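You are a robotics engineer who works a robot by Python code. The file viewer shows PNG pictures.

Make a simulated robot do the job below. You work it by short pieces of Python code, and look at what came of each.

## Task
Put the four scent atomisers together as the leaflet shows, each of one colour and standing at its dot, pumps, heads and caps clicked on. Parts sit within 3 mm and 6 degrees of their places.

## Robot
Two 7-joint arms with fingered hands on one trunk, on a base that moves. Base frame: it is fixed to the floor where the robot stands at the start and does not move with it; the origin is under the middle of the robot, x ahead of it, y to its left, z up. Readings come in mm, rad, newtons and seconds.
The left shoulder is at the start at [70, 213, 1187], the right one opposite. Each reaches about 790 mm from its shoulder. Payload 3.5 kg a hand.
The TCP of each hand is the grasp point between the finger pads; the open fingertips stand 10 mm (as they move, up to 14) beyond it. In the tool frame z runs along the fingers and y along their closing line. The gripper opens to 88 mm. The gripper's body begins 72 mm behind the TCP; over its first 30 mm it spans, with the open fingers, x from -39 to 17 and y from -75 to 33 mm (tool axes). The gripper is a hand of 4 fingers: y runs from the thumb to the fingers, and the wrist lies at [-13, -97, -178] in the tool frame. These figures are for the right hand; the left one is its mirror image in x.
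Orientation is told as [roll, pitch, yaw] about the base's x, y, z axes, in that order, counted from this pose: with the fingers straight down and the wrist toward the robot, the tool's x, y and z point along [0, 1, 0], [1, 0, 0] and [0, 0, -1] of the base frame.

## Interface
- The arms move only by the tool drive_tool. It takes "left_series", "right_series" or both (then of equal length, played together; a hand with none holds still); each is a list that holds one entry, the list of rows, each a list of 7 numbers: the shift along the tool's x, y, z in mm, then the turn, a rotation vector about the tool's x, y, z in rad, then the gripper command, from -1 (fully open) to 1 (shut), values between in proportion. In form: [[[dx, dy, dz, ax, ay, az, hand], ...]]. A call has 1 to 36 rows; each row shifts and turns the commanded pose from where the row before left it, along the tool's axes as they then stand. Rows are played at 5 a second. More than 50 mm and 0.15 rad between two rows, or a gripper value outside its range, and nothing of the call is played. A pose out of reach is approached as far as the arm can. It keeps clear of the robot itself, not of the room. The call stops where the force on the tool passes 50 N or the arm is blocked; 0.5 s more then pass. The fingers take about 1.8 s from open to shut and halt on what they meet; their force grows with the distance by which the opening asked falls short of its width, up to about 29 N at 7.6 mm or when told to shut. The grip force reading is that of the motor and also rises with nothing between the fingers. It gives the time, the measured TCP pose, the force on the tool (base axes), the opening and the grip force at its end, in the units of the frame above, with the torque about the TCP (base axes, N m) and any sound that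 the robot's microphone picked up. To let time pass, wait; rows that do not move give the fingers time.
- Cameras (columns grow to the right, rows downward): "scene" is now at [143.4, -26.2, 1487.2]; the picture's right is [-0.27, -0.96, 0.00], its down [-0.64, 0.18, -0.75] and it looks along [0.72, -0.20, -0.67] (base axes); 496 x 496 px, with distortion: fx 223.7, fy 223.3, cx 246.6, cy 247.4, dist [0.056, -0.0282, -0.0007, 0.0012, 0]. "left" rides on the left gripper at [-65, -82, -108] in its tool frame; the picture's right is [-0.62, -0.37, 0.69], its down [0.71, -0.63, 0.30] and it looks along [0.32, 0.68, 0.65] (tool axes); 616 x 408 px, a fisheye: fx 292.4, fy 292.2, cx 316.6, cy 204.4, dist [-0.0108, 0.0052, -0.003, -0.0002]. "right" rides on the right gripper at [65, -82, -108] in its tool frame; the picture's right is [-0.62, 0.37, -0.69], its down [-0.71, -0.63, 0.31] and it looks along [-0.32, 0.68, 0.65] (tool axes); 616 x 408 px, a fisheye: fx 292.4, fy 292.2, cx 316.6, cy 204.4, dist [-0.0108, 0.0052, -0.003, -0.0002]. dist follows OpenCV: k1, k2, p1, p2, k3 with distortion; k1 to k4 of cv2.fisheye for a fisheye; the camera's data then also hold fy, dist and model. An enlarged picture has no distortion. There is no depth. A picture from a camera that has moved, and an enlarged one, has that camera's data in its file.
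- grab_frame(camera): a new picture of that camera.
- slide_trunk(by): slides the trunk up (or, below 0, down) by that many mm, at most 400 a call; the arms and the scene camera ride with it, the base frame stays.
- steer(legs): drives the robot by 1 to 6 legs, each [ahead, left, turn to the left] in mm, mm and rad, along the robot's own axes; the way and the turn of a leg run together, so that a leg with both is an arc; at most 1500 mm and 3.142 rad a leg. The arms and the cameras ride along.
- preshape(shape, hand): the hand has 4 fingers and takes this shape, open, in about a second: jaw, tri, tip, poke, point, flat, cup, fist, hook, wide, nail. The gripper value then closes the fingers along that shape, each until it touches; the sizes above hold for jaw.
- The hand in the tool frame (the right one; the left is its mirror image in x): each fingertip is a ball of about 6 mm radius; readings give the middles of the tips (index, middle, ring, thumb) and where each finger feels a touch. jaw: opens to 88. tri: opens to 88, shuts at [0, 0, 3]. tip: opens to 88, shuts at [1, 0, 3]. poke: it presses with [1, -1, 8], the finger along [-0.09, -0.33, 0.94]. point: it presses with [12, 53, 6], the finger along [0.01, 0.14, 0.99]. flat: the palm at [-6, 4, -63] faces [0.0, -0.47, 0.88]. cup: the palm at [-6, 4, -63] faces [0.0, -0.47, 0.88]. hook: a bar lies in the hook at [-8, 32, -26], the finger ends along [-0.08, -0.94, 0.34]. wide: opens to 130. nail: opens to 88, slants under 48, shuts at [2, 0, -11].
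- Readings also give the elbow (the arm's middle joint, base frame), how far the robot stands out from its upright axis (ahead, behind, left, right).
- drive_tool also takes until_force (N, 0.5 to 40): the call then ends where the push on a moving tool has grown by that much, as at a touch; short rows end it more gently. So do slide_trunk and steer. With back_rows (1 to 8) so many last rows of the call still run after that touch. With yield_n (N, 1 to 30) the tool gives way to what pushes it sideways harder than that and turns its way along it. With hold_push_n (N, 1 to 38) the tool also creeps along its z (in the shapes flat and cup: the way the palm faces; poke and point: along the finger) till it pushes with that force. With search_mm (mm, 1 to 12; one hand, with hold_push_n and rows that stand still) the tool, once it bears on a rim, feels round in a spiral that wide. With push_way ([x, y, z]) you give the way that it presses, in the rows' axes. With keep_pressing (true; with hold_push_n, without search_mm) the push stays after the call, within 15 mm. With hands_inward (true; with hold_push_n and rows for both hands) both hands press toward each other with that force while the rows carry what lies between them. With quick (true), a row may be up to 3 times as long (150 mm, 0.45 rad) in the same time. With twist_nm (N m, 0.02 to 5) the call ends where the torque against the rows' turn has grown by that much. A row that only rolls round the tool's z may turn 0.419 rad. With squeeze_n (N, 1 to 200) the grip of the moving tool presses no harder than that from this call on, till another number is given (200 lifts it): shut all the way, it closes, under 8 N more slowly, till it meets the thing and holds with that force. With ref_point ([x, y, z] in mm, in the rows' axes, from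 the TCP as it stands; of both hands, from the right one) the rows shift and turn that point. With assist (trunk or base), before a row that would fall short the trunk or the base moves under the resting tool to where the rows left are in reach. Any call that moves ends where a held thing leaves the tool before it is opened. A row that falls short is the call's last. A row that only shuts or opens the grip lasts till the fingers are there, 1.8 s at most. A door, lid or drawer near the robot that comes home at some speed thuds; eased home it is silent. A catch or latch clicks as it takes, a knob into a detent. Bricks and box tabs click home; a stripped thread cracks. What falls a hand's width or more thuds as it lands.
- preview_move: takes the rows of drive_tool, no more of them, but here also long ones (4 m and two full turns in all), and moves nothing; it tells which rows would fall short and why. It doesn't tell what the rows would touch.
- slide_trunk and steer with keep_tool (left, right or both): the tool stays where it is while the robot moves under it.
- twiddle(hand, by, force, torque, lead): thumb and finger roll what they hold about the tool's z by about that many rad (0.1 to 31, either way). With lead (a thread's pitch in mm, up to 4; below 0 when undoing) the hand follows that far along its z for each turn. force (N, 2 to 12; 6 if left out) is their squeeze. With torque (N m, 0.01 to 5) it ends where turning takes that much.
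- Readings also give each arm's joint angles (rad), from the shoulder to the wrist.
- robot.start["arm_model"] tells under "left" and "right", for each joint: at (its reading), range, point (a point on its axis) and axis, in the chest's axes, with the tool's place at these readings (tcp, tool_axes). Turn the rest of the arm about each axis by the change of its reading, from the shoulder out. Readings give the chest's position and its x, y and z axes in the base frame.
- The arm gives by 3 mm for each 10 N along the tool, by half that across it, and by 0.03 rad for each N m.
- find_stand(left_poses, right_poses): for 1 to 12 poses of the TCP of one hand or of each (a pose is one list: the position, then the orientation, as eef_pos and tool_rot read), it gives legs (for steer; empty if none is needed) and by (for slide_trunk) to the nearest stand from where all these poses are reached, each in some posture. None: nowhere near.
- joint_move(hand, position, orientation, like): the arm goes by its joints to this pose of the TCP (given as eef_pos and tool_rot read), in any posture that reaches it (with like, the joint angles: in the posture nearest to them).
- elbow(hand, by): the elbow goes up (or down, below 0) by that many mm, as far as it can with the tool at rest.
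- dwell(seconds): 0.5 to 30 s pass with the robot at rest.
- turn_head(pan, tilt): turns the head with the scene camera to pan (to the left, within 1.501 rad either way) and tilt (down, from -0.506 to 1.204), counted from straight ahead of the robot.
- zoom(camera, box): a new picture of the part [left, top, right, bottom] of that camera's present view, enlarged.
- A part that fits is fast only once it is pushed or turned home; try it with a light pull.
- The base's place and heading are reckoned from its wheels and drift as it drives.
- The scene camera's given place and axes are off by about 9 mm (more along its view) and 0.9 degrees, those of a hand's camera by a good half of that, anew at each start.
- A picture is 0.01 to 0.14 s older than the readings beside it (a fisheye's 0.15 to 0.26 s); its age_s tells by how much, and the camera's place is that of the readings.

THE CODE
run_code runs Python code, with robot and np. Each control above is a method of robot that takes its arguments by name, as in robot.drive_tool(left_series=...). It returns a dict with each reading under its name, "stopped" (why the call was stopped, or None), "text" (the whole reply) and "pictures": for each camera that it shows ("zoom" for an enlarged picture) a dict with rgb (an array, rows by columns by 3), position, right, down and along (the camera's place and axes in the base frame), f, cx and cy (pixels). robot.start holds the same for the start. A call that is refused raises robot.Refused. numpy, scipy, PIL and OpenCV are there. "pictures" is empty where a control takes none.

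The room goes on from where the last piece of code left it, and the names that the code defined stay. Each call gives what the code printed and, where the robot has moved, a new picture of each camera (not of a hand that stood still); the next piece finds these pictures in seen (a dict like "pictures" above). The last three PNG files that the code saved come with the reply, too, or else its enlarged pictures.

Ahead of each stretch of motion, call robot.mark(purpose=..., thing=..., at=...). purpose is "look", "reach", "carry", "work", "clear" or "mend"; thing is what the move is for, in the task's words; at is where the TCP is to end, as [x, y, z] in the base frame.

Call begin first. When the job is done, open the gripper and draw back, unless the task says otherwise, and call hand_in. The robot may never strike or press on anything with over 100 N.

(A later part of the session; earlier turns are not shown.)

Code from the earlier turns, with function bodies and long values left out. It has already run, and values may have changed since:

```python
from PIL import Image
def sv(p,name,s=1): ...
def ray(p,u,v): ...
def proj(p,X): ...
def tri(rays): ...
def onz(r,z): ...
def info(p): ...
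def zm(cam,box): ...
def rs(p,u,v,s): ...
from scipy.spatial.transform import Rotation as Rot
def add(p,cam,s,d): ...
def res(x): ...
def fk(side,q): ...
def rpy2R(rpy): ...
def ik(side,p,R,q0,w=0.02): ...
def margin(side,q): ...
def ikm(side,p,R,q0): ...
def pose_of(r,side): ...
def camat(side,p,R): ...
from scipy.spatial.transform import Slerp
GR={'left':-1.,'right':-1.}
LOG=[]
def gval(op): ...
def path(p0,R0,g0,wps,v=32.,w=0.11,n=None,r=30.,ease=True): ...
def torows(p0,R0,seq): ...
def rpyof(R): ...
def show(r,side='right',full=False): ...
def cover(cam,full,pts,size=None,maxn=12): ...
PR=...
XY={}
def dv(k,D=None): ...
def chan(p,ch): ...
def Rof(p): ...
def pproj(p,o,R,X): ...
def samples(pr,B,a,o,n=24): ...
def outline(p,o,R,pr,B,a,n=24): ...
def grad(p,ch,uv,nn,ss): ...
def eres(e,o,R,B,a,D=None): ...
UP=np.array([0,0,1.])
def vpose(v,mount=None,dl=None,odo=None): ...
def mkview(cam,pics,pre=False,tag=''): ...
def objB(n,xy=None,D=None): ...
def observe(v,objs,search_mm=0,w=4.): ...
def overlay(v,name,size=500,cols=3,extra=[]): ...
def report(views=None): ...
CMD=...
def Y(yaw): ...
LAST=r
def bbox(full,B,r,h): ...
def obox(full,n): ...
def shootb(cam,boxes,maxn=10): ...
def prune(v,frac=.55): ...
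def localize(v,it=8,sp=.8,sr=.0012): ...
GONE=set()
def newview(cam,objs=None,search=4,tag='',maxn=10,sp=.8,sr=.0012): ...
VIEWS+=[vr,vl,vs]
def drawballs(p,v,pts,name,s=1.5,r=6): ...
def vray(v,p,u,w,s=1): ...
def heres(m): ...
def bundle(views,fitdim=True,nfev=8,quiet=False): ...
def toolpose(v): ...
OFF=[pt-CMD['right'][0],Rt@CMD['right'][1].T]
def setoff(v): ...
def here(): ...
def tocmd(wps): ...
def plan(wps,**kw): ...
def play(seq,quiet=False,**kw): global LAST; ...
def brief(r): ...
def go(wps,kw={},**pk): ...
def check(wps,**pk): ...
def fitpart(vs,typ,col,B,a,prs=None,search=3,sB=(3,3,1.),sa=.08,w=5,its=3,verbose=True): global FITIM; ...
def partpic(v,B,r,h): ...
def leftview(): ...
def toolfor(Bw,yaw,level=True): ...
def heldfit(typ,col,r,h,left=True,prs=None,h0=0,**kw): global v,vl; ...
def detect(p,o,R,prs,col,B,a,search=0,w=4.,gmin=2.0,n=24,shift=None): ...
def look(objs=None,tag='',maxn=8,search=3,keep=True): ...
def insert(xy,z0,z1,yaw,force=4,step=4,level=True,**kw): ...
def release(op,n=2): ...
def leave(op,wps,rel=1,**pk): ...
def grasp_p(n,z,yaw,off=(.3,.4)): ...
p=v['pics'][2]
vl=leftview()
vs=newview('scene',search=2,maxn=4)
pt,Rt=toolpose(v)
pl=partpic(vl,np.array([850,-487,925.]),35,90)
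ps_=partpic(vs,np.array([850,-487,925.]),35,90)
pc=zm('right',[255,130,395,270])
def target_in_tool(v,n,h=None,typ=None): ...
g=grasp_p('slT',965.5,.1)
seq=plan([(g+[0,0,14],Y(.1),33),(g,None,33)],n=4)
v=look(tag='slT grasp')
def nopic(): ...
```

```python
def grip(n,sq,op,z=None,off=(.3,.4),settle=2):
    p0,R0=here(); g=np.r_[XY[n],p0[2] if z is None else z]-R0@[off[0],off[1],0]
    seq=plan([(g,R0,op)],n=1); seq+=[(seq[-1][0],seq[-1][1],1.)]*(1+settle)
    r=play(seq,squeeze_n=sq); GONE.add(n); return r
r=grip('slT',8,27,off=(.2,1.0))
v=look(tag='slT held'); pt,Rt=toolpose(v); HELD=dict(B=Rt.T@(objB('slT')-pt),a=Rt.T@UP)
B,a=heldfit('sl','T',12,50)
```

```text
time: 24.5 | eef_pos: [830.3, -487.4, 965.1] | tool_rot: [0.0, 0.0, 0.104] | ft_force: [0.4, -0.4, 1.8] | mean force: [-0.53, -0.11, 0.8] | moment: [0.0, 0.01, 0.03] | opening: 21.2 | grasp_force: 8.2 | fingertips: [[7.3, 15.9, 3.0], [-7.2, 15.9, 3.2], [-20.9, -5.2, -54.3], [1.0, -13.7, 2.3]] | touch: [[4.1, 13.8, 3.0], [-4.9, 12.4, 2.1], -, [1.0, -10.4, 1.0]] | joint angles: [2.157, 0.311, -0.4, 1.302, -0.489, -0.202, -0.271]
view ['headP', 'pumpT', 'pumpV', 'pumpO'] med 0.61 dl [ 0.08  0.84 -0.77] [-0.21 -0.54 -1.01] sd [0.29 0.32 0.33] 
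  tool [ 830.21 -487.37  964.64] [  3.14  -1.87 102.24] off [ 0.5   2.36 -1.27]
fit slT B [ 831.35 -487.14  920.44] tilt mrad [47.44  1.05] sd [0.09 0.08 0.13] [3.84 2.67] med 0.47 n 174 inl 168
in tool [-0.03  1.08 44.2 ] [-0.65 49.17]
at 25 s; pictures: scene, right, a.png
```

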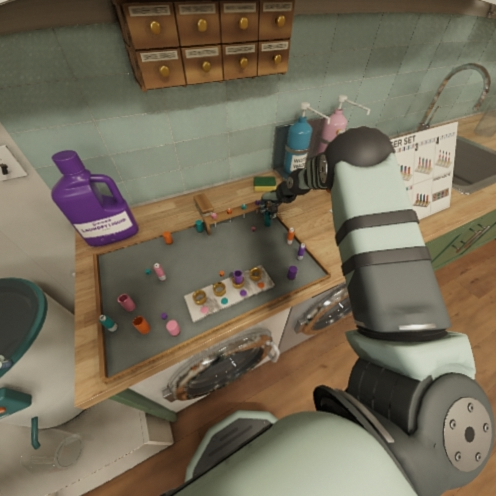

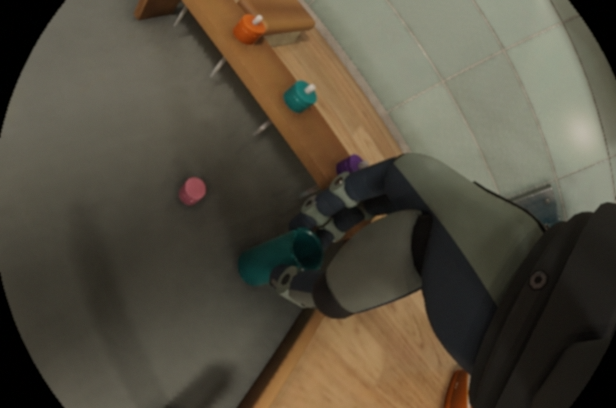

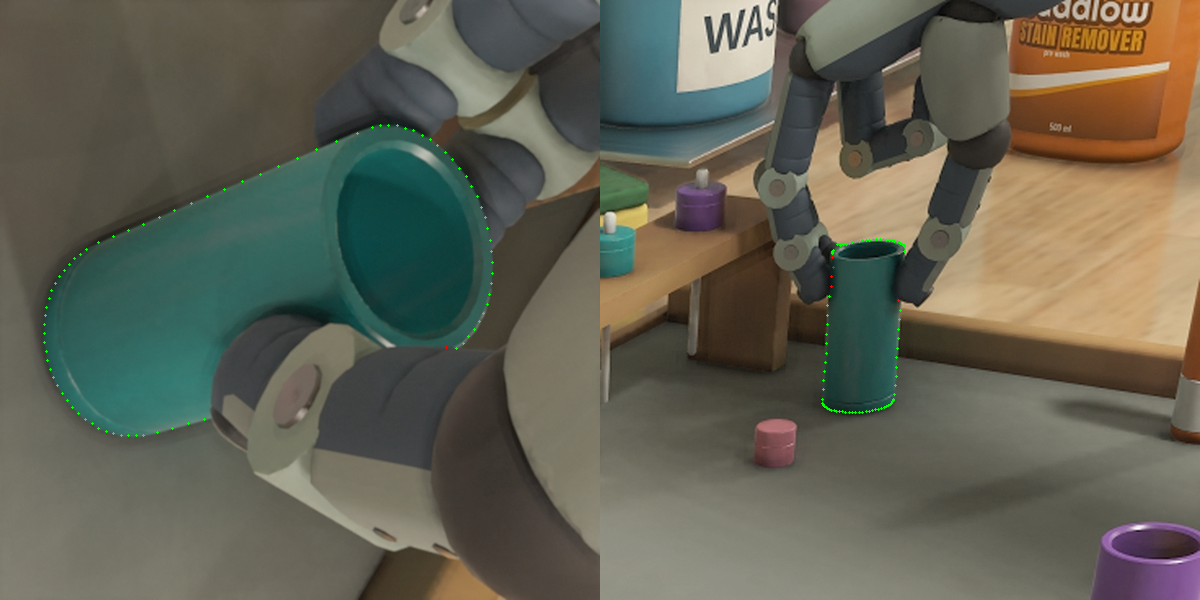

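```python
def play(seq,quiet=False,**kw):
    global LAST
    rows=torows(*CMD['right'],seq); c0=CMD['right'][0]
    r=robot.drive_tool(right_series=[rows],**kw); LAST=r; LOG.append(r['text'])
    GR['right']=seq[-1][2]; m=pose_of(r,'right')[0]
    if r['stopped'] and 'row' in r['stopped']:
        import re; k=int(re.search(r'row (\d+)',r['stopped']).group(1))-1; k=min(k,len(seq)-1)
        a=seq[k-1][0] if k>0 else c0; b=seq[k][0]; d=b-a; L=np.linalg.norm(d)
        CMD['right']=(a+d/L*((m-a)@d/L) if L>1e-6 else a,seq[k][1]); GR['right']=seq[k][2]
    elif kw.get('hold_push_n') or kw.get('yield_n'):
        q,Q,_=seq[-1]; z=Q[:,2]; CMD['right']=(m if kw.get('search_mm') or kw.get('yield_n') else q+z*((m-q)@z),Q)
    else: CMD['right']=seq[-1][:2]
    if not quiet: brief(r)
    return r
robot.mark(purpose='carry',thing='teal sleeve',at=[652,-223,975])
p0,R0=here(); p1,R1_=toolfor([*XY['ringT'],954],.2)
wp=[(p0+[-5,0,60],None,None),(p1+[25,-5,26],R1_,None),(p1+[0,0,14],None,None),(p1,None,None)]
print(check(wp,r=25)); go(wp,r=25)
v=look(tag='slT over ring',maxn=7); B,a=heldfit('sl','T',12,50); print('to ring',XY['ringT']-B[:2])
```

```text
every row is in reach
time: 28.5 | eef_pos: [648.0, -225.3, 997.1] | tool_rot: [-0.003, -0.045, 0.199] | ft_force: [0.8, 0.1, -0.1] | moment: [-0.01, 0.0, -0.01] | opening: 19.4 | grasp_force: 7.8 | fingertips: [[7.2, 16.9, 3.4], [-7.2, 15.9, 3.2], [-21.2, -4.0, -55.5], [1.0, -13.7, 2.3]] | touch: [[5.1, 13.1, 2.5], [-5.4, 11.7, 2.3], -, [0.6, -8.8, 2.1]] | joint angles: [2.717, -0.14, 0.119, 2.381, -0.082, 0.372, -0.009]
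view ['dotP', 'dotT', 'ringP', 'ringT', 'dotV', 'capP', 'ringV', 'headV', 'slO'] med 0.61 dl [-1.71  1.43 -0.42] [ 1.13 -0.55  0.48] sd [0.27 0.17 0.14] 
  tool [ 648.16 -225.36  996.85] [ -3.64 -45.86 198.22] off [-0.81  0.59 -2.52]
fit slT B [ 651.88 -224.85  952.28] tilt mrad [-2.34 11.1 ] sd [0.08 0.07 0.09] [3.35 2.45] med 0.43 n 171 inl 169
in tool [-0.06  1.7  44.69] [ 7.71 45.73]
to ring [0.79 1.83]
at 29 s; pictures: scene, right, a.png
```

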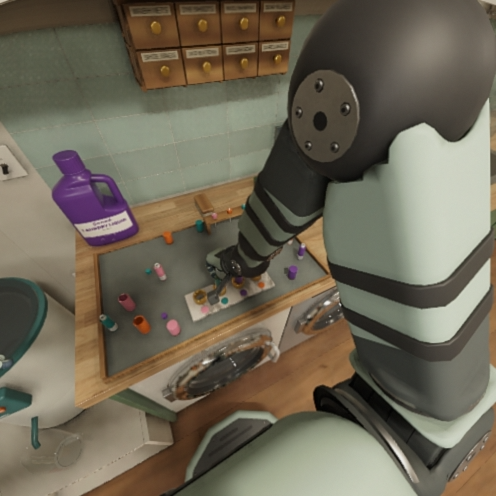

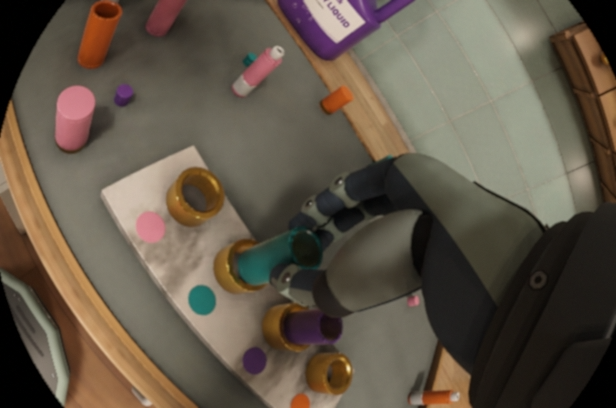

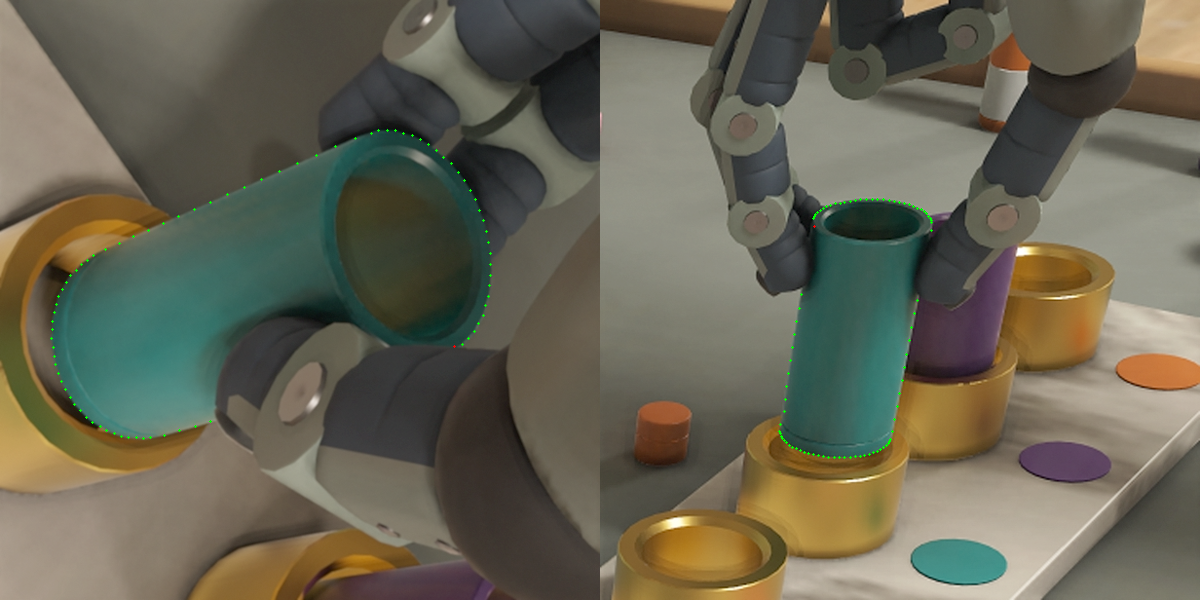

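```python
r=insert(XY['ringT'],951.5,927,.2,force=3)
SLIN=[PR['sl'][0],('side',22.,'sl_h','sl_r','c')]
v=look(tag='slT in',maxn=7); B,a=heldfit('sl','T',12,50,prs=SLIN); print('to ring',XY['ringT']-B[:2])
```

```text
time: 29.8 | eef_pos: [650.0, -225.3, 994.4] | tool_rot: [0.0, -0.05, 0.199] | ft_force: [0.5, -0.7, -0.4] | moment: [0.0, 0.0, 0.04] | opening: 19.5 | grasp_force: 8.6 | fingertips: [[7.2, 16.9, 3.4], [-7.3, 15.0, 2.0], [-21.2, -4.0, -55.5], [1.0, -13.7, 2.3]] | touch: [[4.8, 12.5, 2.9], [-6.2, 10.4, 2.3], -, [0.7, -9.7, 2.0]] | joint angles: [2.704, -0.136, 0.119, 2.375, -0.084, 0.384, -0.009] | stopped in row 4 (right hand): the force on the tool changed by as much as was asked; the commanded pose now lies on the row's line, as far along as the tool got
view ['dotP', 'dotT', 'ringP', 'ringT', 'dotV', 'capP', 'ringV', 'headV', 'ringO', 'slO'] med 0.61 dl [-0.96 -0.37 -0.94] [ 0.12 -1.27 -0.57] sd [0.25 0.16 0.13] 
  tool [ 650.74 -225.21  993.73] [  1.6  -51.03 198.08] off [ 0.87 -0.58 -0.67]
fit slT B [ 655.92 -225.08  949.67] tilt mrad [-43.51  23.5 ] sd [0.47 0.3  0.12] [12.64  7.83] med 0.38 n 94 inl 92
in tool [-0.96  2.85 44.26] [33.21 12.96]
to ring [-3.25  2.07]
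at 30 s; pictures: scene, a.png
```

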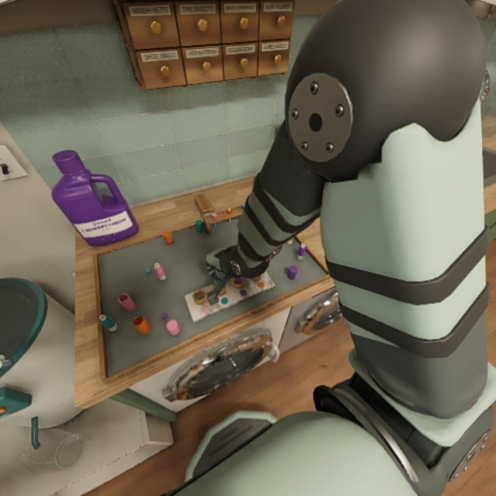

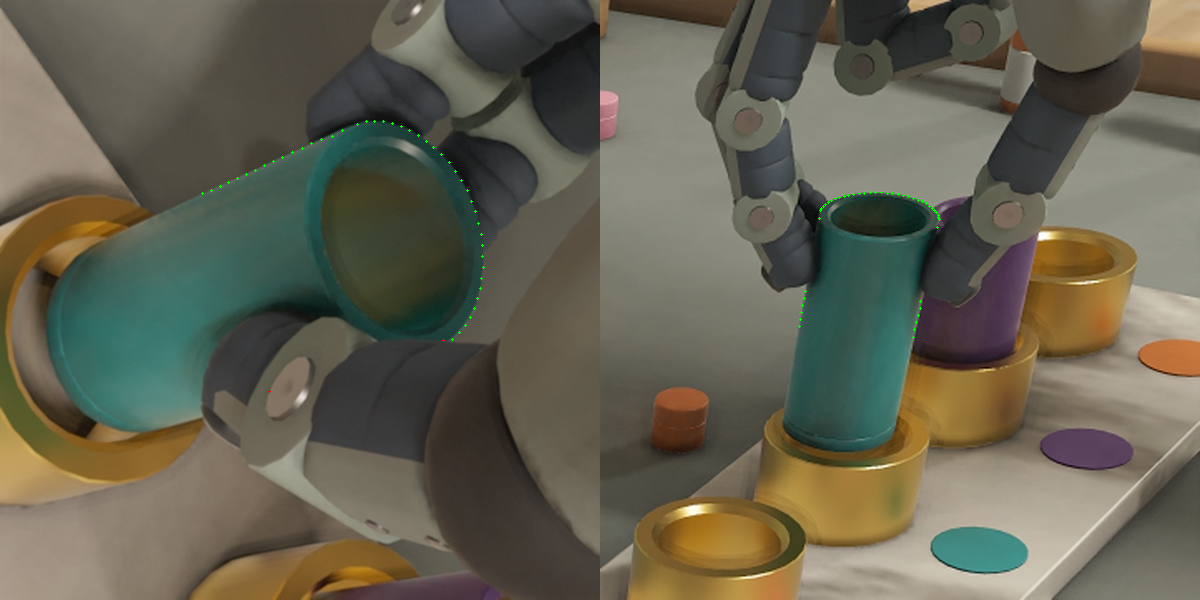

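```python
B,a=heldfit('sl','T',12,50); print('to ring',XY['ringT']-B[:2])
for l in LOG[-3:]: print([x for x in l.split('\n') if x.startswith(('right_joint a','chest','trunk','right_elbow'))])
print(np.array(torows(*CMD['right'],plan([(here()[0],here()[1],None)],n=1))))
```

```text
fit slT B [ 655.58 -225.08  949.65] tilt mrad [-35.22  24.32] sd [0.08 0.07 0.09] [3.12 2.38] med 0.35 n 170 inl 168
in tool [-0.9   2.52 44.27] [32.38 21.25]
to ring [-2.92  2.07]
['right_joint angles: [2.157, 0.311, -0.4, 1.302, -0.489, -0.202, -0.271]', 'right_elbow: [525.5, -409.3, 1317.0]', 'trunk travel left (down, up): [-750.0, 90.0]', 'chest position: [212.2, -95.9, 1185.1]', 'chest axes: [[1.0, 0.0002, -0.0024], [-0.0002, 1.0, -0.0006], [0.0024, 0.0006, 1.0]]']
['right_joint angles: [2.717, -0.14, 0.119, 2.381, -0.082, 0.372, -0.009]', 'right_elbow: [425.5, -266.8, 1440.7]', 'trunk travel left (down, up): [-750.0, 90.0]', 'chest position: [210.5, -94.5, 1186.8]', 'chest axes: [[1.0, 0.0002, -0.0021], [-0.0002, 1.0, -0.0016], [0.0021, 0.0016, 1.0]]']
['right_joint angles: [2.704, -0.136, 0.119, 2.375, -0.084, 0.384, -0.009]', 'right_elbow: [429.8, -265.9, 1440.6]', 'trunk travel left (down, up): [-750.0, 90.0]', 'chest position: [210.6, -94.7, 1186.7]', 'chest axes: [[1.0, 0.0002, -0.0022], [-0.0002, 1.0, -0.0014], [0.0022, 0.0014, 1.0]]']
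[[ 0.  0.  0.  0. -0. -0.  1.]]
at 30 s; pictures: a.png
```

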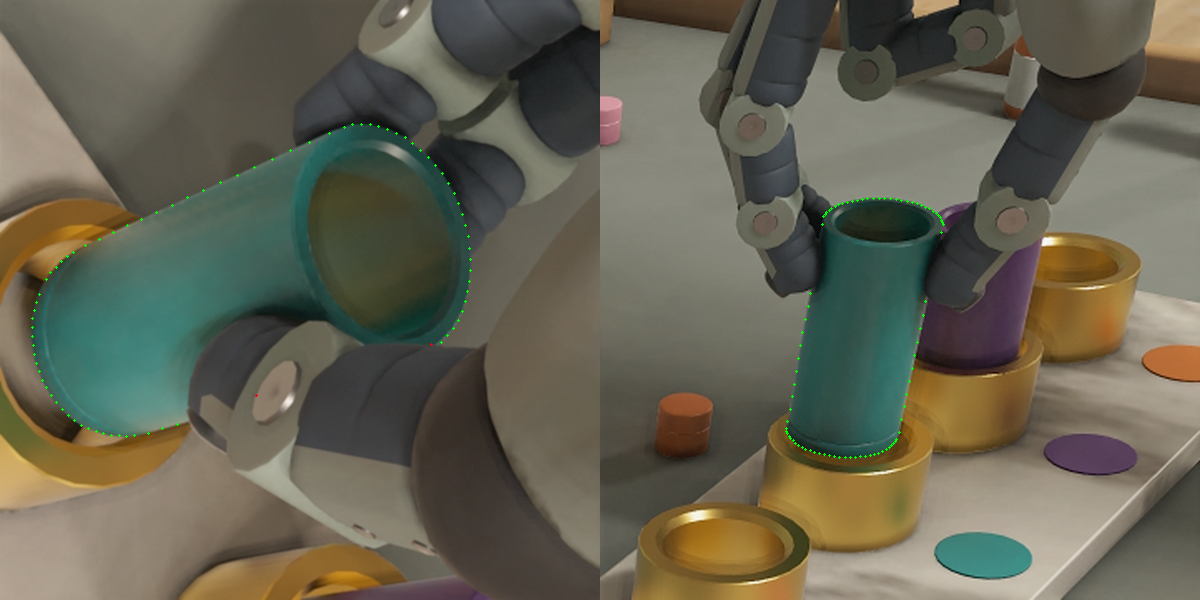

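```python
def still(seq,n): return seq+[seq[-1]]*n
robot.mark(purpose='carry',thing='teal sleeve',at=[652,-223,975])
p0,R0=here(); p1,R1_=toolfor([*XY['ringT'],952],.2)
play(still(plan([(p0+[0,0,2.5],None,None),(p1,R1_,None)],n=3,r=1),2))
v=look(tag='slT mouth',maxn=7); B,a=heldfit('sl','T',12,50); print('to ring',XY['ringT']-B[:2]); nopic()
```

```text
time: 31.1 | eef_pos: [647.7, -222.3, 997.8] | tool_rot: [0.033, -0.016, 0.202] | ft_force: [0.7, 0.1, -1.0] | mean force: [-0.12, -0.16, -0.46] | moment: [-0.01, 0.01, -0.04] | opening: 19.5 | grasp_force: 8.0 | fingertips: [[7.2, 16.9, 3.4], [-7.3, 15.0, 2.0], [-21.2, -4.0, -55.5], [1.0, -13.7, 2.3]] | touch: [[4.8, 13.2, 2.7], [-6.0, 11.1, 1.9], -, [1.4, -10.4, 1.4]] | joint angles: [2.709, -0.106, 0.112, 2.36, -0.106, 0.321, -0.026]
view ['dotP', 'dotT', 'ringP', 'ringT', 'dotV', 'capP', 'ringV', 'headV', 'ringO', 'slO'] med 0.64 dl [-0.3  -0.77 -0.4 ] [-0.13 -1.82 -0.22] sd [0.27 0.16 0.14] 
  tool [ 648.73 -223.17  996.07] [ 34.65 -16.78 201.36] off [ 0.22  0.47 -0.81]
fit slT B [ 651.76 -221.88  951.67] tilt mrad [ 6.2  -3.03] sd [0.09 0.08 0.09] [3.3  2.61] med 0.58 n 169 inl 167
in tool [-0.88  2.48 44.44] [30.43 22.25]
to ring [ 0.9  -1.13]
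at 31 s; pictures: scene, a.png
```

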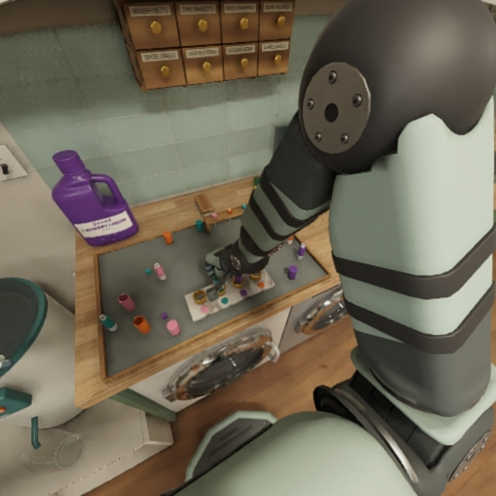

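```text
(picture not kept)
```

```python
def descend(dxy,dz,force=3,step=4,first=1.0,**kw):
    q,Q=CMD['right']; g=GR['right']; q=q+np.r_[dxy,-first]; n=max(2,int(np.ceil((dz-first)/step)))
    seq=[(q,Q,g)]+[(q-UP*(dz-first)*(i+1)/n,Q,g) for i in range(n)]
    return play(seq,until_force=force,**kw)
r=descend((XY['ringT']-B[:2])*.5,25,force=4)
v=look(tag='slT in',maxn=7); B,a=heldfit('sl','T',12,50,prs=SLIN) ; print('to ring',XY['ringT']-B[:2])
```

```text
time: 33.3 | eef_pos: [649.6, -223.5, 975.5] | tool_rot: [0.033, -0.016, 0.202] | ft_force: [-0.2, 0.0, 1.2] | moment: [0.0, -0.01, -0.02] | opening: 19.4 | grasp_force: 7.4 | fingertips: [[7.2, 16.9, 3.4], [-8.6, 14.3, 2.9], [-21.2, -4.0, -55.5], [1.0, -13.7, 2.3]] | touch: [[4.5, 12.7, 3.0], [-6.2, 12.2, 3.3], -, [0.4, -9.1, 1.9]] | joint angles: [2.623, -0.11, 0.103, 2.349, -0.105, 0.394, -0.04] | stopped in row 7 (right hand): the force on the tool changed by as much as was asked; the commanded pose now lies on the row's line, as far along as the tool got
view ['dotP', 'dotT', 'ringP', 'ringT', 'dotV', 'capP', 'ringV', 'headV', 'slO'] med 0.67 dl [ 1.07 -0.33 -0.96] [ 1.24 -1.14  0.86] sd [0.24 0.15 0.13] 
  tool [ 649.61 -224.38  973.91] [ 34.85 -16.88 201.62] off [ 0.65 -0.18 -1.59]
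fit slT B [ 652.05 -222.98  930.13] tilt mrad [25.41 -8.31] sd [0.5  0.3  0.12] [13.42  7.69] med 0.52 n 95 inl 92
in tool [-0.64  1.92 43.82] [21.58 40.1 ]
to ring [ 0.62 -0.03]
at 33 s; pictures: scene, right, a.png
```

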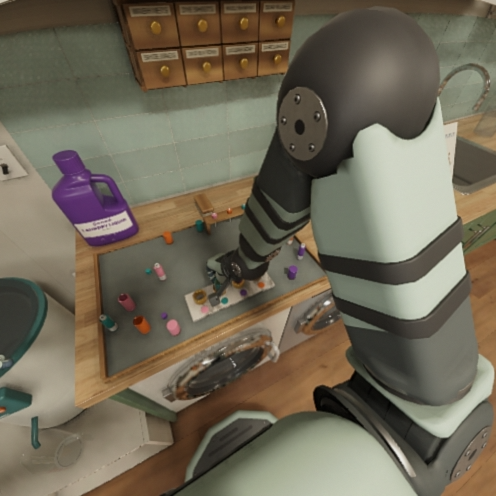

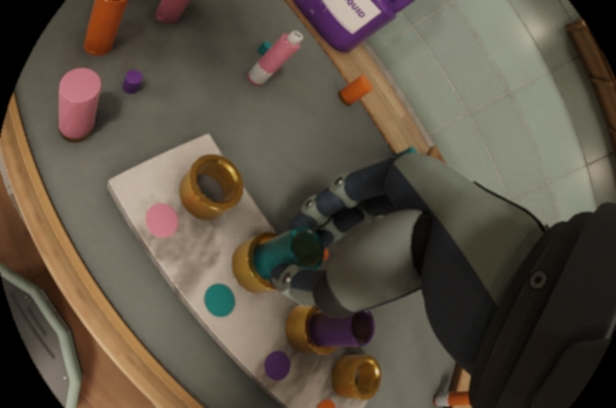

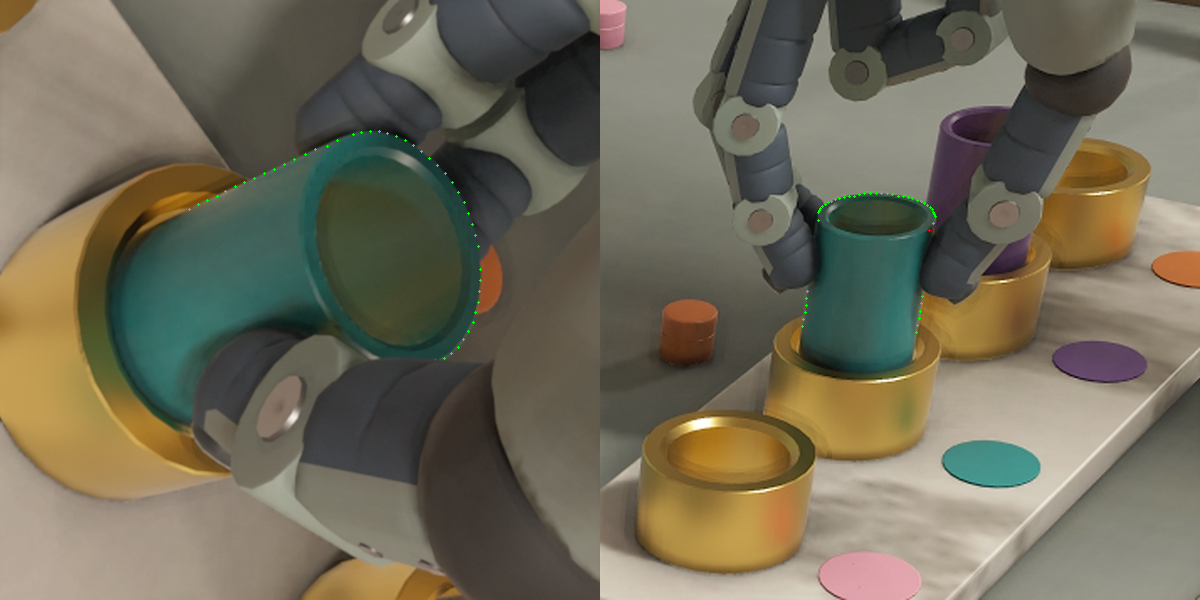

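```python
def fl(p): return [float(round(x)) for x in p]
def plan2(wps,tail=(7,4,2),**pk):
    """path whose last millimetres are taken slowly, straight along the last leg"""
    w=tocmd(wps); a=w[-2][0] if len(w)>1 else CMD['right'][0]; b=w[-1][0]; d=(b-a)/np.linalg.norm(b-a); T=sum(tail)
    assert np.linalg.norm(b-a)>T
    seq=path(*CMD['right'],GR['right'],w[:-1]+[(b-d*T,w[-1][1],w[-1][2])],**pk)
    q,Q,g=seq[-1]
    for t in tail: q=q+d*t; seq.append((q,Q,g))
    return seq
def path(p0,R0,g0,wps,v=32.,w=0.11,n=None,r=30.,ease=True,end=(.7,.4)):
    P=[np.array(p0,float)];Rs=[R0];G=[g0]
    for p,R,g in wps:
        P.append(np.array(p,float)); Rs.append(Rs[-1] if R is None else R); G.append(G[-1] if g is None else g)
    L=[max(np.linalg.norm(P[i+1]-P[i]),Rot.from_matrix(Rs[i].T@Rs[i+1]).magnitude()*v/w,1e-3) for i in range(len(P)-1)]
    S=np.r_[0,np.cumsum(L)]; sl=Slerp(S,Rot.from_matrix(np.array(Rs))); P=np.array(P)
    lin=lambda s: np.array([np.interp(s,S,P[:,k]) for k in range(3)])
    def pos(s):
        for i in range(1,len(P)-1):
            rr=min(r,L[i-1]/2,L[i]/2)
            if abs(s-S[i])<rr:
                t=(s-S[i]+rr)/(2*rr); return (1-t)**2*lin(S[i]-rr)+2*t*(1-t)*P[i]+t*t*lin(S[i]+rr)
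        return lin(s)
    if n is None: n=int(np.ceil(S[-1]/v))+(2 if ease else 0)
    ws=np.ones(n)
    if ease and n>=4: ws[0]=.35; ws[1]=.7; ws[-2],ws[-1]=end
    ss=np.minimum(np.cumsum(ws)/ws.sum()*S[-1],S[-1])
    return [(pos(s),sl(s).as_matrix(),float(np.interp(s,S,G))) for s in ss]
def pv(seq):
    t=robot.preview_move(right_series=[torows(*CMD['right'],seq)])['text'].split('\nright fingertips')[0]
    assert t.startswith('every row'),t
    return seq
COL=dict(P='pink',T='teal',V='purple',O='orange'); TYP=dict(sl='sleeve',vial='vial',pump='pump',head='head',cap='cap')
def nm(n): return COL[n[-1]]+' '+TYP[n[:-1]]
def letgo(n,op):
    robot.mark(purpose='clear',thing=nm(n),at=fl(here()[0])); return play(release(op,1),quiet=True)
OM=np.array([.4,.2,-1.])
def reach(n,z,yaw,op,zt,off=(.3,.6),via=[],zg=None):
    g=grasp_p(n,z,yaw,off); robot.mark(purpose='reach',thing=nm(n),at=fl(g)); OFF[0]=OM.copy(); p0,R0=here()
    wp=[([p0[0],p0[1],zt],None,None)]+via+[([g[0],g[1],zg or zt],Y(yaw),op),(g,None,None)]
    return play(pv(plan2(wp,r=22)))
letgo('slT',36)
reach('slP',963,.45,40,1020)
v=look(tag='slP grasp'); print('in tool',target_in_tool(v,'slP')); nopic()
```

```text
time: 38.5 | eef_pos: [723.3, 0.2, 962.2] | tool_rot: [0.0, -0.001, 0.451] | ft_force: [0.1, -0.4, 0.1] | moment: [0.02, 0.01, -0.01] | opening: 39.3 | grasp_force: 0.1 | fingertips: [[7.5, 25.5, 3.0], [-7.8, 24.9, 2.5], [-21.3, -5.9, -47.5], [0.5, -25.7, 1.8]] | joint angles: [2.213, -0.216, 0.756, 1.621, 0.485, 0.063, -0.124]
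view ['slO', 'vialT', 'slP', 'vialP', 'capT'] med 0.60 dl [ 0.88 -2.65 -0.37] [ 0.39  1.26 -0.69] sd [0.1  0.1  0.07] 
  tool [723.88  -1.56 962.32] [  2.27  -2.09 449.32] off [ 1.39 -2.59 -1.68]
in tool [3.25 0.92 0.01]
at 39 s; pictures: scene, right, a.png
```

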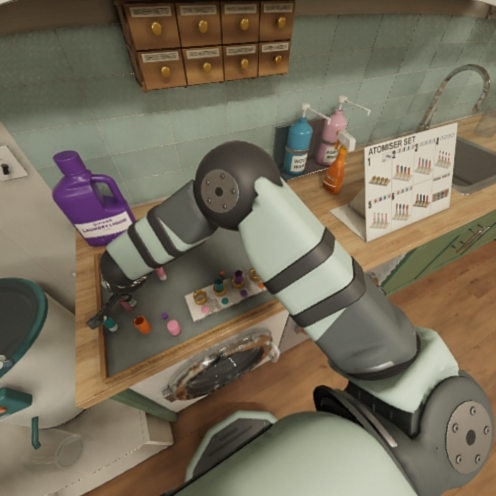

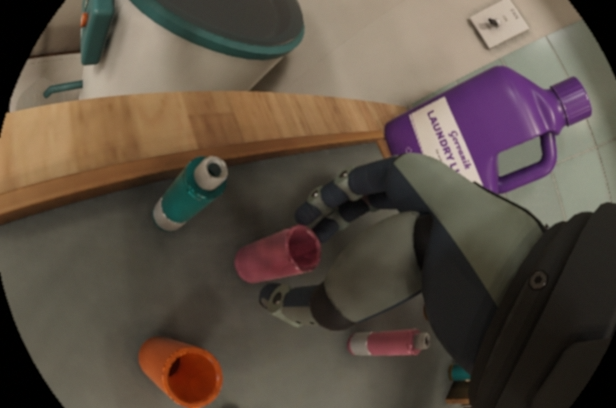

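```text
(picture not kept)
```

```python
sv(zm('scene',[362,188,412,238]),'b.png',2); sv(zm('scene',[360,130,456,240]),'c.png',2)
def gripfit(n,sq,op,r,h,z=None,off=(.3,.6),prs=None,h0=0,left=True,**kw):
    global v,HELD
    grip(n,sq,op,z=z,off=off,**kw)
    v=look(tag=n+' held'); pt,Rt=toolpose(v); HELD=dict(B=Rt.T@(objB(n)-pt),a=Rt.T@UP)
    return heldfit(n[:-1],n[-1],r,h,prs=prs,h0=h0,left=left)
B,a=gripfit('slP',8,32,12,50,z=963)
```

```text
time: 41.3 | eef_pos: [721.3, 2.7, 963.2] | tool_rot: [0.0, -0.001, 0.451] | ft_force: [-0.1, 0.4, 0.6] | mean force: [-0.08, 0.0, 0.15] | moment: [-0.01, 0.01, -0.01] | opening: 19.2 | grasp_force: 7.6 | fingertips: [[6.6, 15.2, 3.2], [-7.7, 15.9, 3.0], [-20.9, -4.6, -54.6], [-0.4, -14.9, 2.2]] | touch: [[5.7, 10.7, 3.3], [-5.4, 11.2, 2.7], -, [0.1, -10.5, 1.7]] | joint angles: [2.217, -0.223, 0.761, 1.625, 0.49, 0.063, -0.115]
view ['slO', 'vialT', 'vialP', 'capT'] med 0.63 dl [ 0.19 -1.47 -0.71] [ 0.43  0.3  -0.57] sd [0.12 0.12 0.08] 
  tool [721.16   2.   962.32] [  2.1   -2.49 450.1 ] off [-0.33 -1.82 -2.36]
fit slP B [723.     1.03 920.55] tilt mrad [ 8.46 26.96] sd [0.1  0.07 0.13] [3.51 2.35] med 0.46 n 145 inl 140
in tool [-1.76  1.13 41.77] [22.7  21.83]
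at 41 s; pictures: scene, right, b.png, c.png, a.png
```

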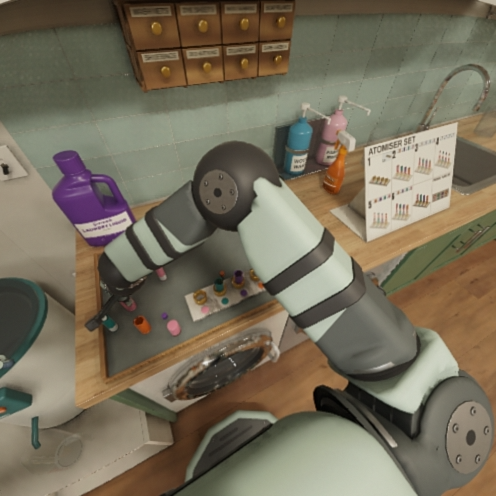

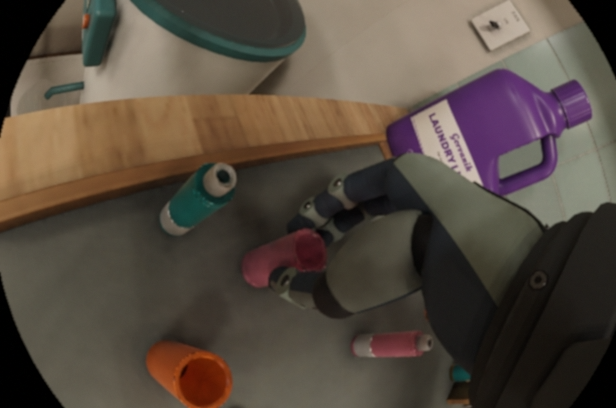

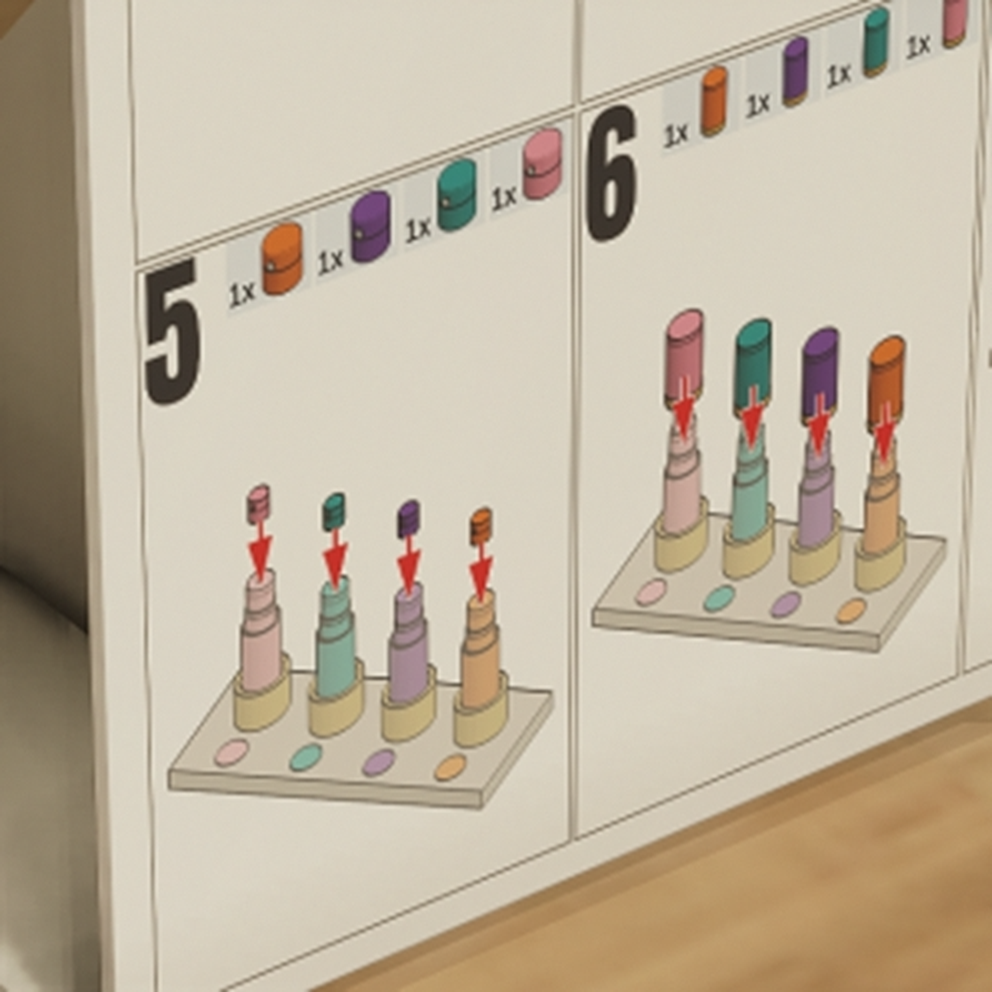

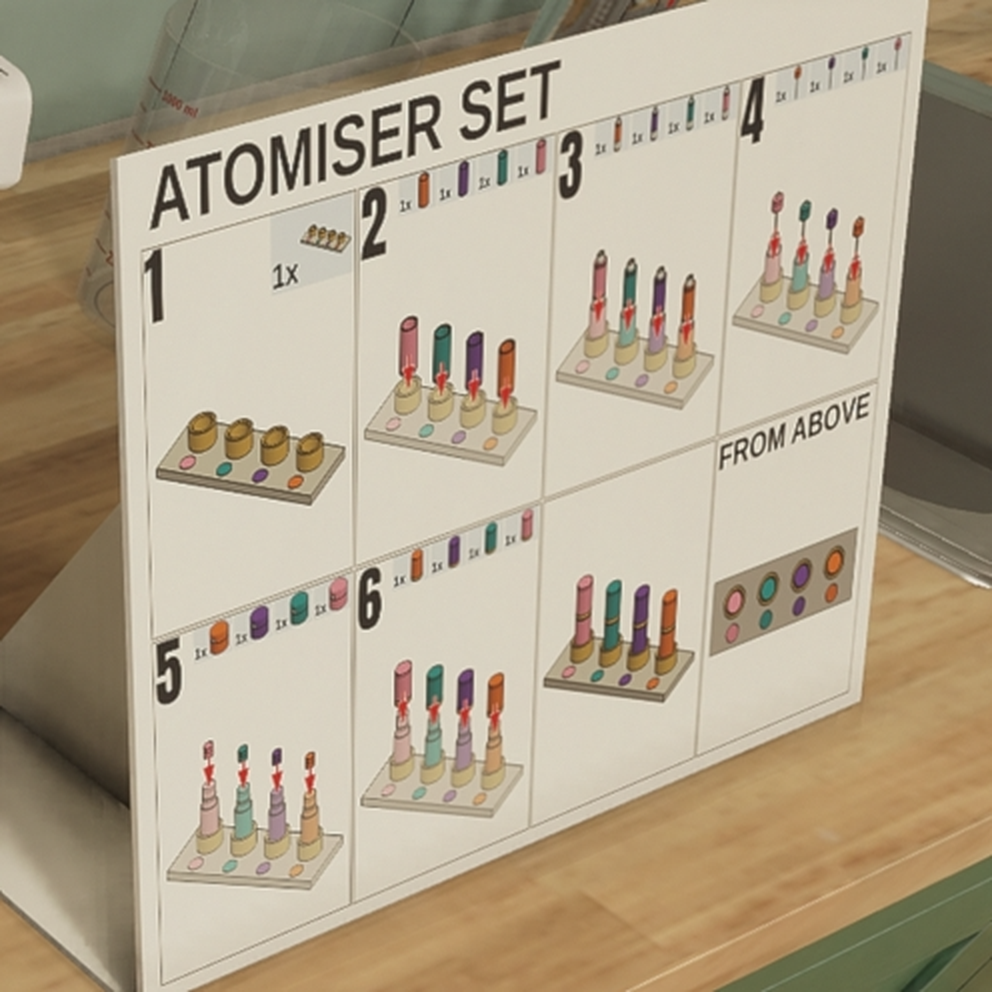

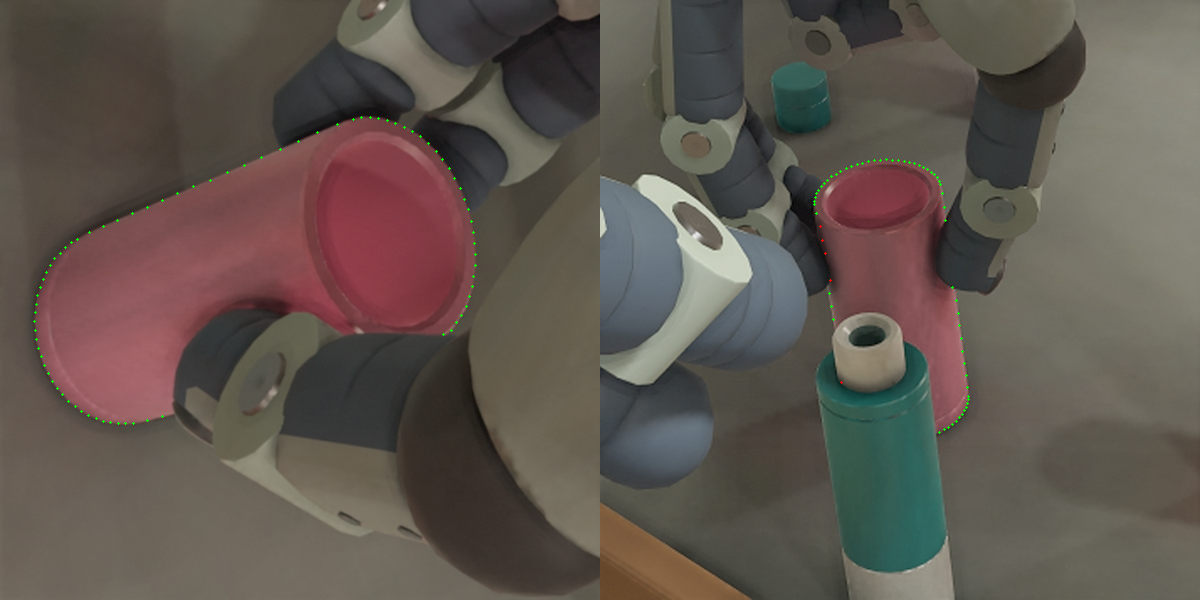

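```python
def carry(n,xy,zb,yaw,lift,zapp=28,via=[],at=None,side=[0,0],level=True,**pk):
    p0,R0=here(); OFF[0]=OM.copy(); p0,R0=here(); p1,R1=toolfor([*xy,zb],yaw,level)
    robot.mark(purpose='carry',thing=nm(n),at=fl(p1-[0,0,at or 0]))
    wp=[(p0+[0,0,lift],None,None)]+via+[(p1+[side[0],side[1],zapp],R1,None),(p1,None,None)]
    return play(pv(still(plan2(wp,tail=(5,3,1.5),r=22,**pk),1)))
carry('slP',XY['ringP'],953,.25,58,zapp=30,at=22)
v=look(tag='slP mouth',maxn=7); B,a=heldfit('sl','P',12,50); print('to ring',XY['ringP']-B[:2])
```

```text
time: 44.5 | eef_pos: [651.4, -167.3, 994.9] | tool_rot: [0.019, -0.017, 0.248] | ft_force: [-0.1, -0.2, -0.5] | moment: [0.01, -0.02, -0.02] | opening: 18.7 | grasp_force: 8.1 | fingertips: [[7.1, 13.7, 2.3], [-7.7, 15.9, 3.0], [-21.9, -3.3, -56.6], [-0.4, -14.9, 2.2]] | touch: [[5.0, 10.9, 3.7], [-5.6, 11.4, 3.0], -, [-1.2, -10.0, 1.9]] | joint angles: [2.494, 0.209, 0.658, 2.285, 0.548, 0.314, 0.012]
view ['dotP', 'capP', 'ringP', 'dotT', 'headV', 'ringT', 'slO', 'ringV'] med 0.56 dl [-1.27 -1.42 -0.19] [ 0.39 -0.71 -0.38] sd [0.23 0.17 0.12] 
  tool [ 650.99 -167.85  994.52] [ 20.   -18.33 247.41] off [-0.43 -0.75 -1.25]
fit slP B [ 653.4  -169.52  952.51] tilt mrad [ 9.78 33.88] sd [0.08 0.08 0.1 ] [3.21 2.46] med 0.48 n 164 inl 161
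in tool [-3.05  1.16 41.98] [50.42 36.09]
to ring [0.6  2.33]
at 45 s; pictures: scene, right, a.png
```

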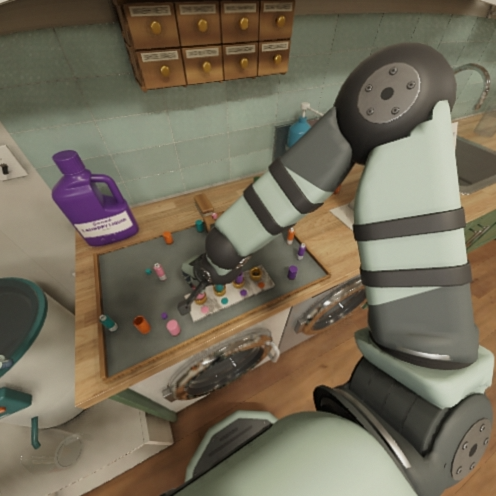

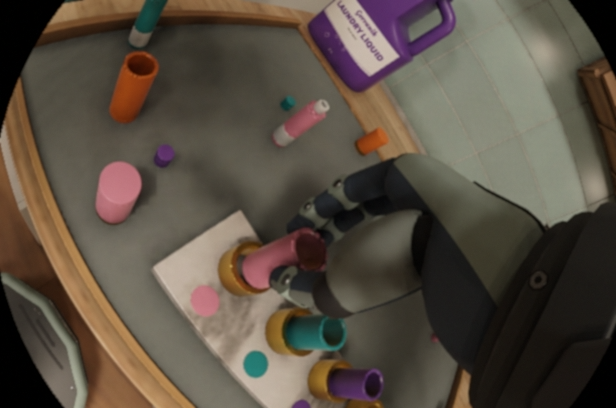

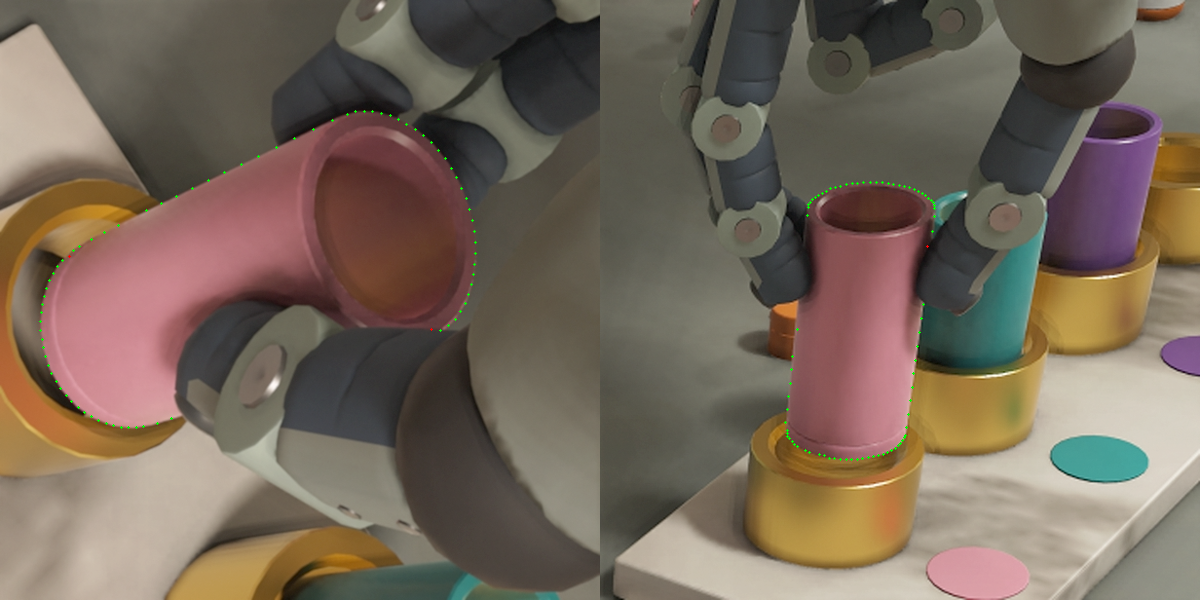

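```python
ORING=np.array([.3,-.2,-1.2])
def insert(xy,z0,z1,yaw,force=4,step=4,level=True,mix=.7,na=2,**kw):
    OFF[0]=(1-mix)*OFF[0]+mix*ORING
    p1,R1=toolfor([*xy,z0],yaw,level); n=max(2,int(np.ceil((z0-z1)/step)))
    seq=plan([(p1,R1,None)],n=na); q,Q,g=seq[-1]
    seq+=[(q-UP*(z0-z1)*(i+1)/n,Q,g) for i in range(n)]
    return play(seq,until_force=force,**kw)
r=insert(XY['ringP'],952,927,.25)
v=look(tag='slP in',maxn=7); B,a=heldfit('sl','P',12,50,prs=SLIN) ; print('to ring',XY['ringP']-B[:2])
```

```text
time: 47.1 | eef_pos: [651.4, -166.5, 972.2] | tool_rot: [0.052, -0.032, 0.255] | ft_force: [-0.4, -0.1, -0.1] | moment: [0.0, 0.03, -0.03] | opening: 19.4 | grasp_force: 7.8 | fingertips: [[7.1, 13.7, 2.3], [-7.7, 15.9, 3.0], [-21.9, -3.3, -56.6], [-0.4, -14.9, 2.2]] | touch: [[6.4, 11.1, 3.2], [-5.5, 11.8, 4.2], -, [-0.6, -10.8, 1.9]] | joint angles: [2.416, 0.223, 0.625, 2.29, 0.499, 0.419, -0.026] | stopped in row 9 (right hand): the force on the tool changed by as much as was asked; the commanded pose now lies on the row's line, as far along as the tool got
view ['dotP', 'capP', 'ringP', 'dotT', 'headV', 'ringT', 'slO'] med 0.74 dl [-0.15 -0.95 -0.8 ] [-0.42 -1.04 -0.58] sd [0.21 0.17 0.13] 
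  tool [ 651.5  -167.6   971.39] [ 53.91 -35.5  254.55] off [ 0.41 -1.01 -0.81]
fit slP B [ 654.   -167.09  930.25] tilt mrad [ -1.18 -20.22] sd [0.48 0.31 0.11] [12.38  7.97] med 0.34 n 92 inl 90
in tool [-2.36  1.08 41.14] [34.61 29.26]
to ring [-0.   -0.09]
at 47 s; pictures: scene, right, a.png
```

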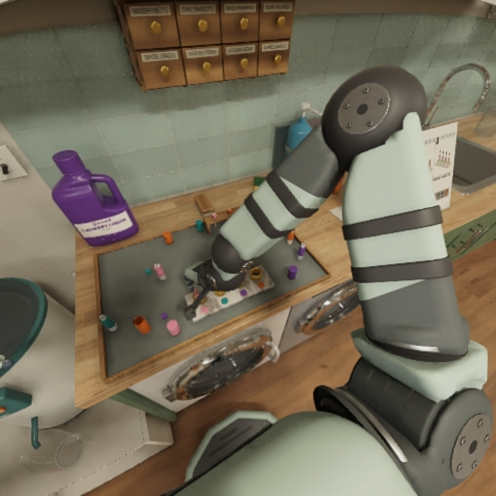

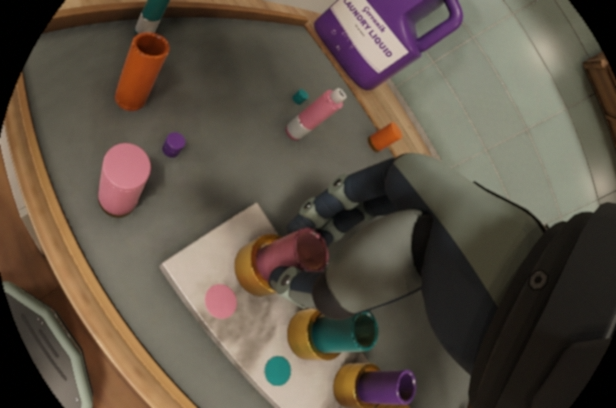

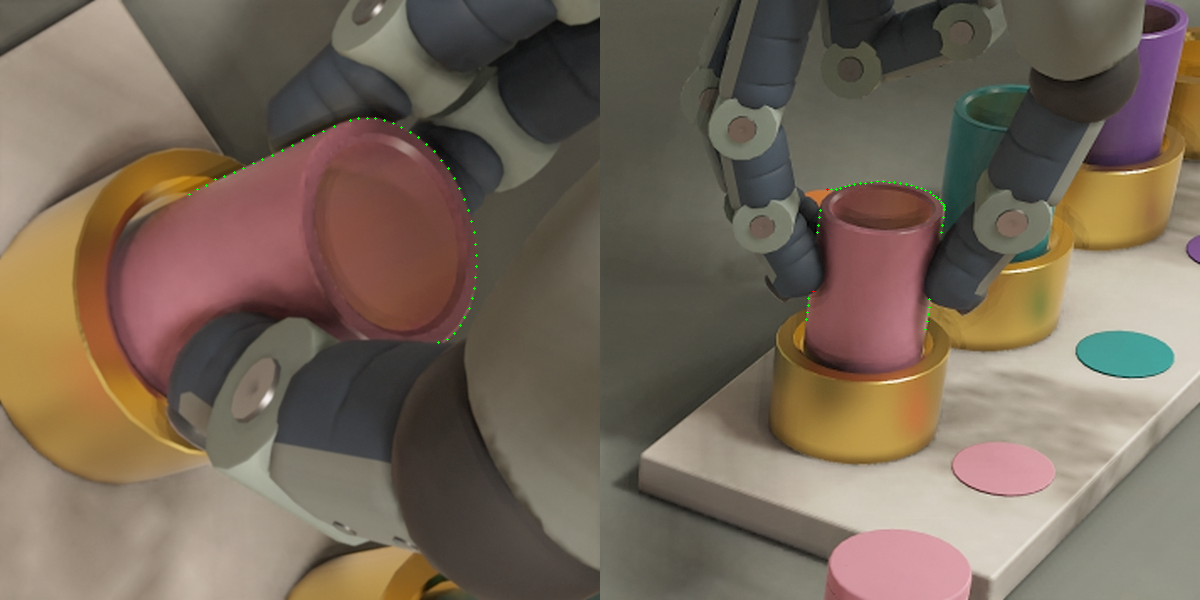

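```python
letgo('slP',36)
OM=np.array([.3,-1.5,-1.8])
reach('slO',963.5,.45,38,1015)
v=look(tag='slO grasp'); print('in tool',target_in_tool(v,'slO')); nopic()
```

```text
time: 51.4 | eef_pos: [644.0, -19.4, 965.3] | tool_rot: [0.002, -0.001, 0.444] | ft_force: [-0.6, -0.2, -0.3] | moment: [-0.04, 0.02, -0.03] | opening: 37.9 | grasp_force: 0.1 | fingertips: [[7.6, 24.9, 2.8], [-8.1, 24.0, 2.7], [-20.2, -5.7, -47.2], [0.2, -24.9, 2.5]] | joint angles: [2.367, -0.202, 0.829, 1.976, 0.536, 0.216, 0.089]
view ['slO', 'capP', 'headV', 'vialT', 'headP'] med 0.56 dl [-1.   -1.31  1.44] [ 1.65  0.29 -0.27] sd [0.13 0.08 0.11] 
  tool [643.68 -20.22 965.74] [  2.53  -0.08 444.06] off [-1.33 -0.92  0.44]
in tool [-0.92  1.82 -0.  ]
at 51 s; pictures: scene, right, a.png
```

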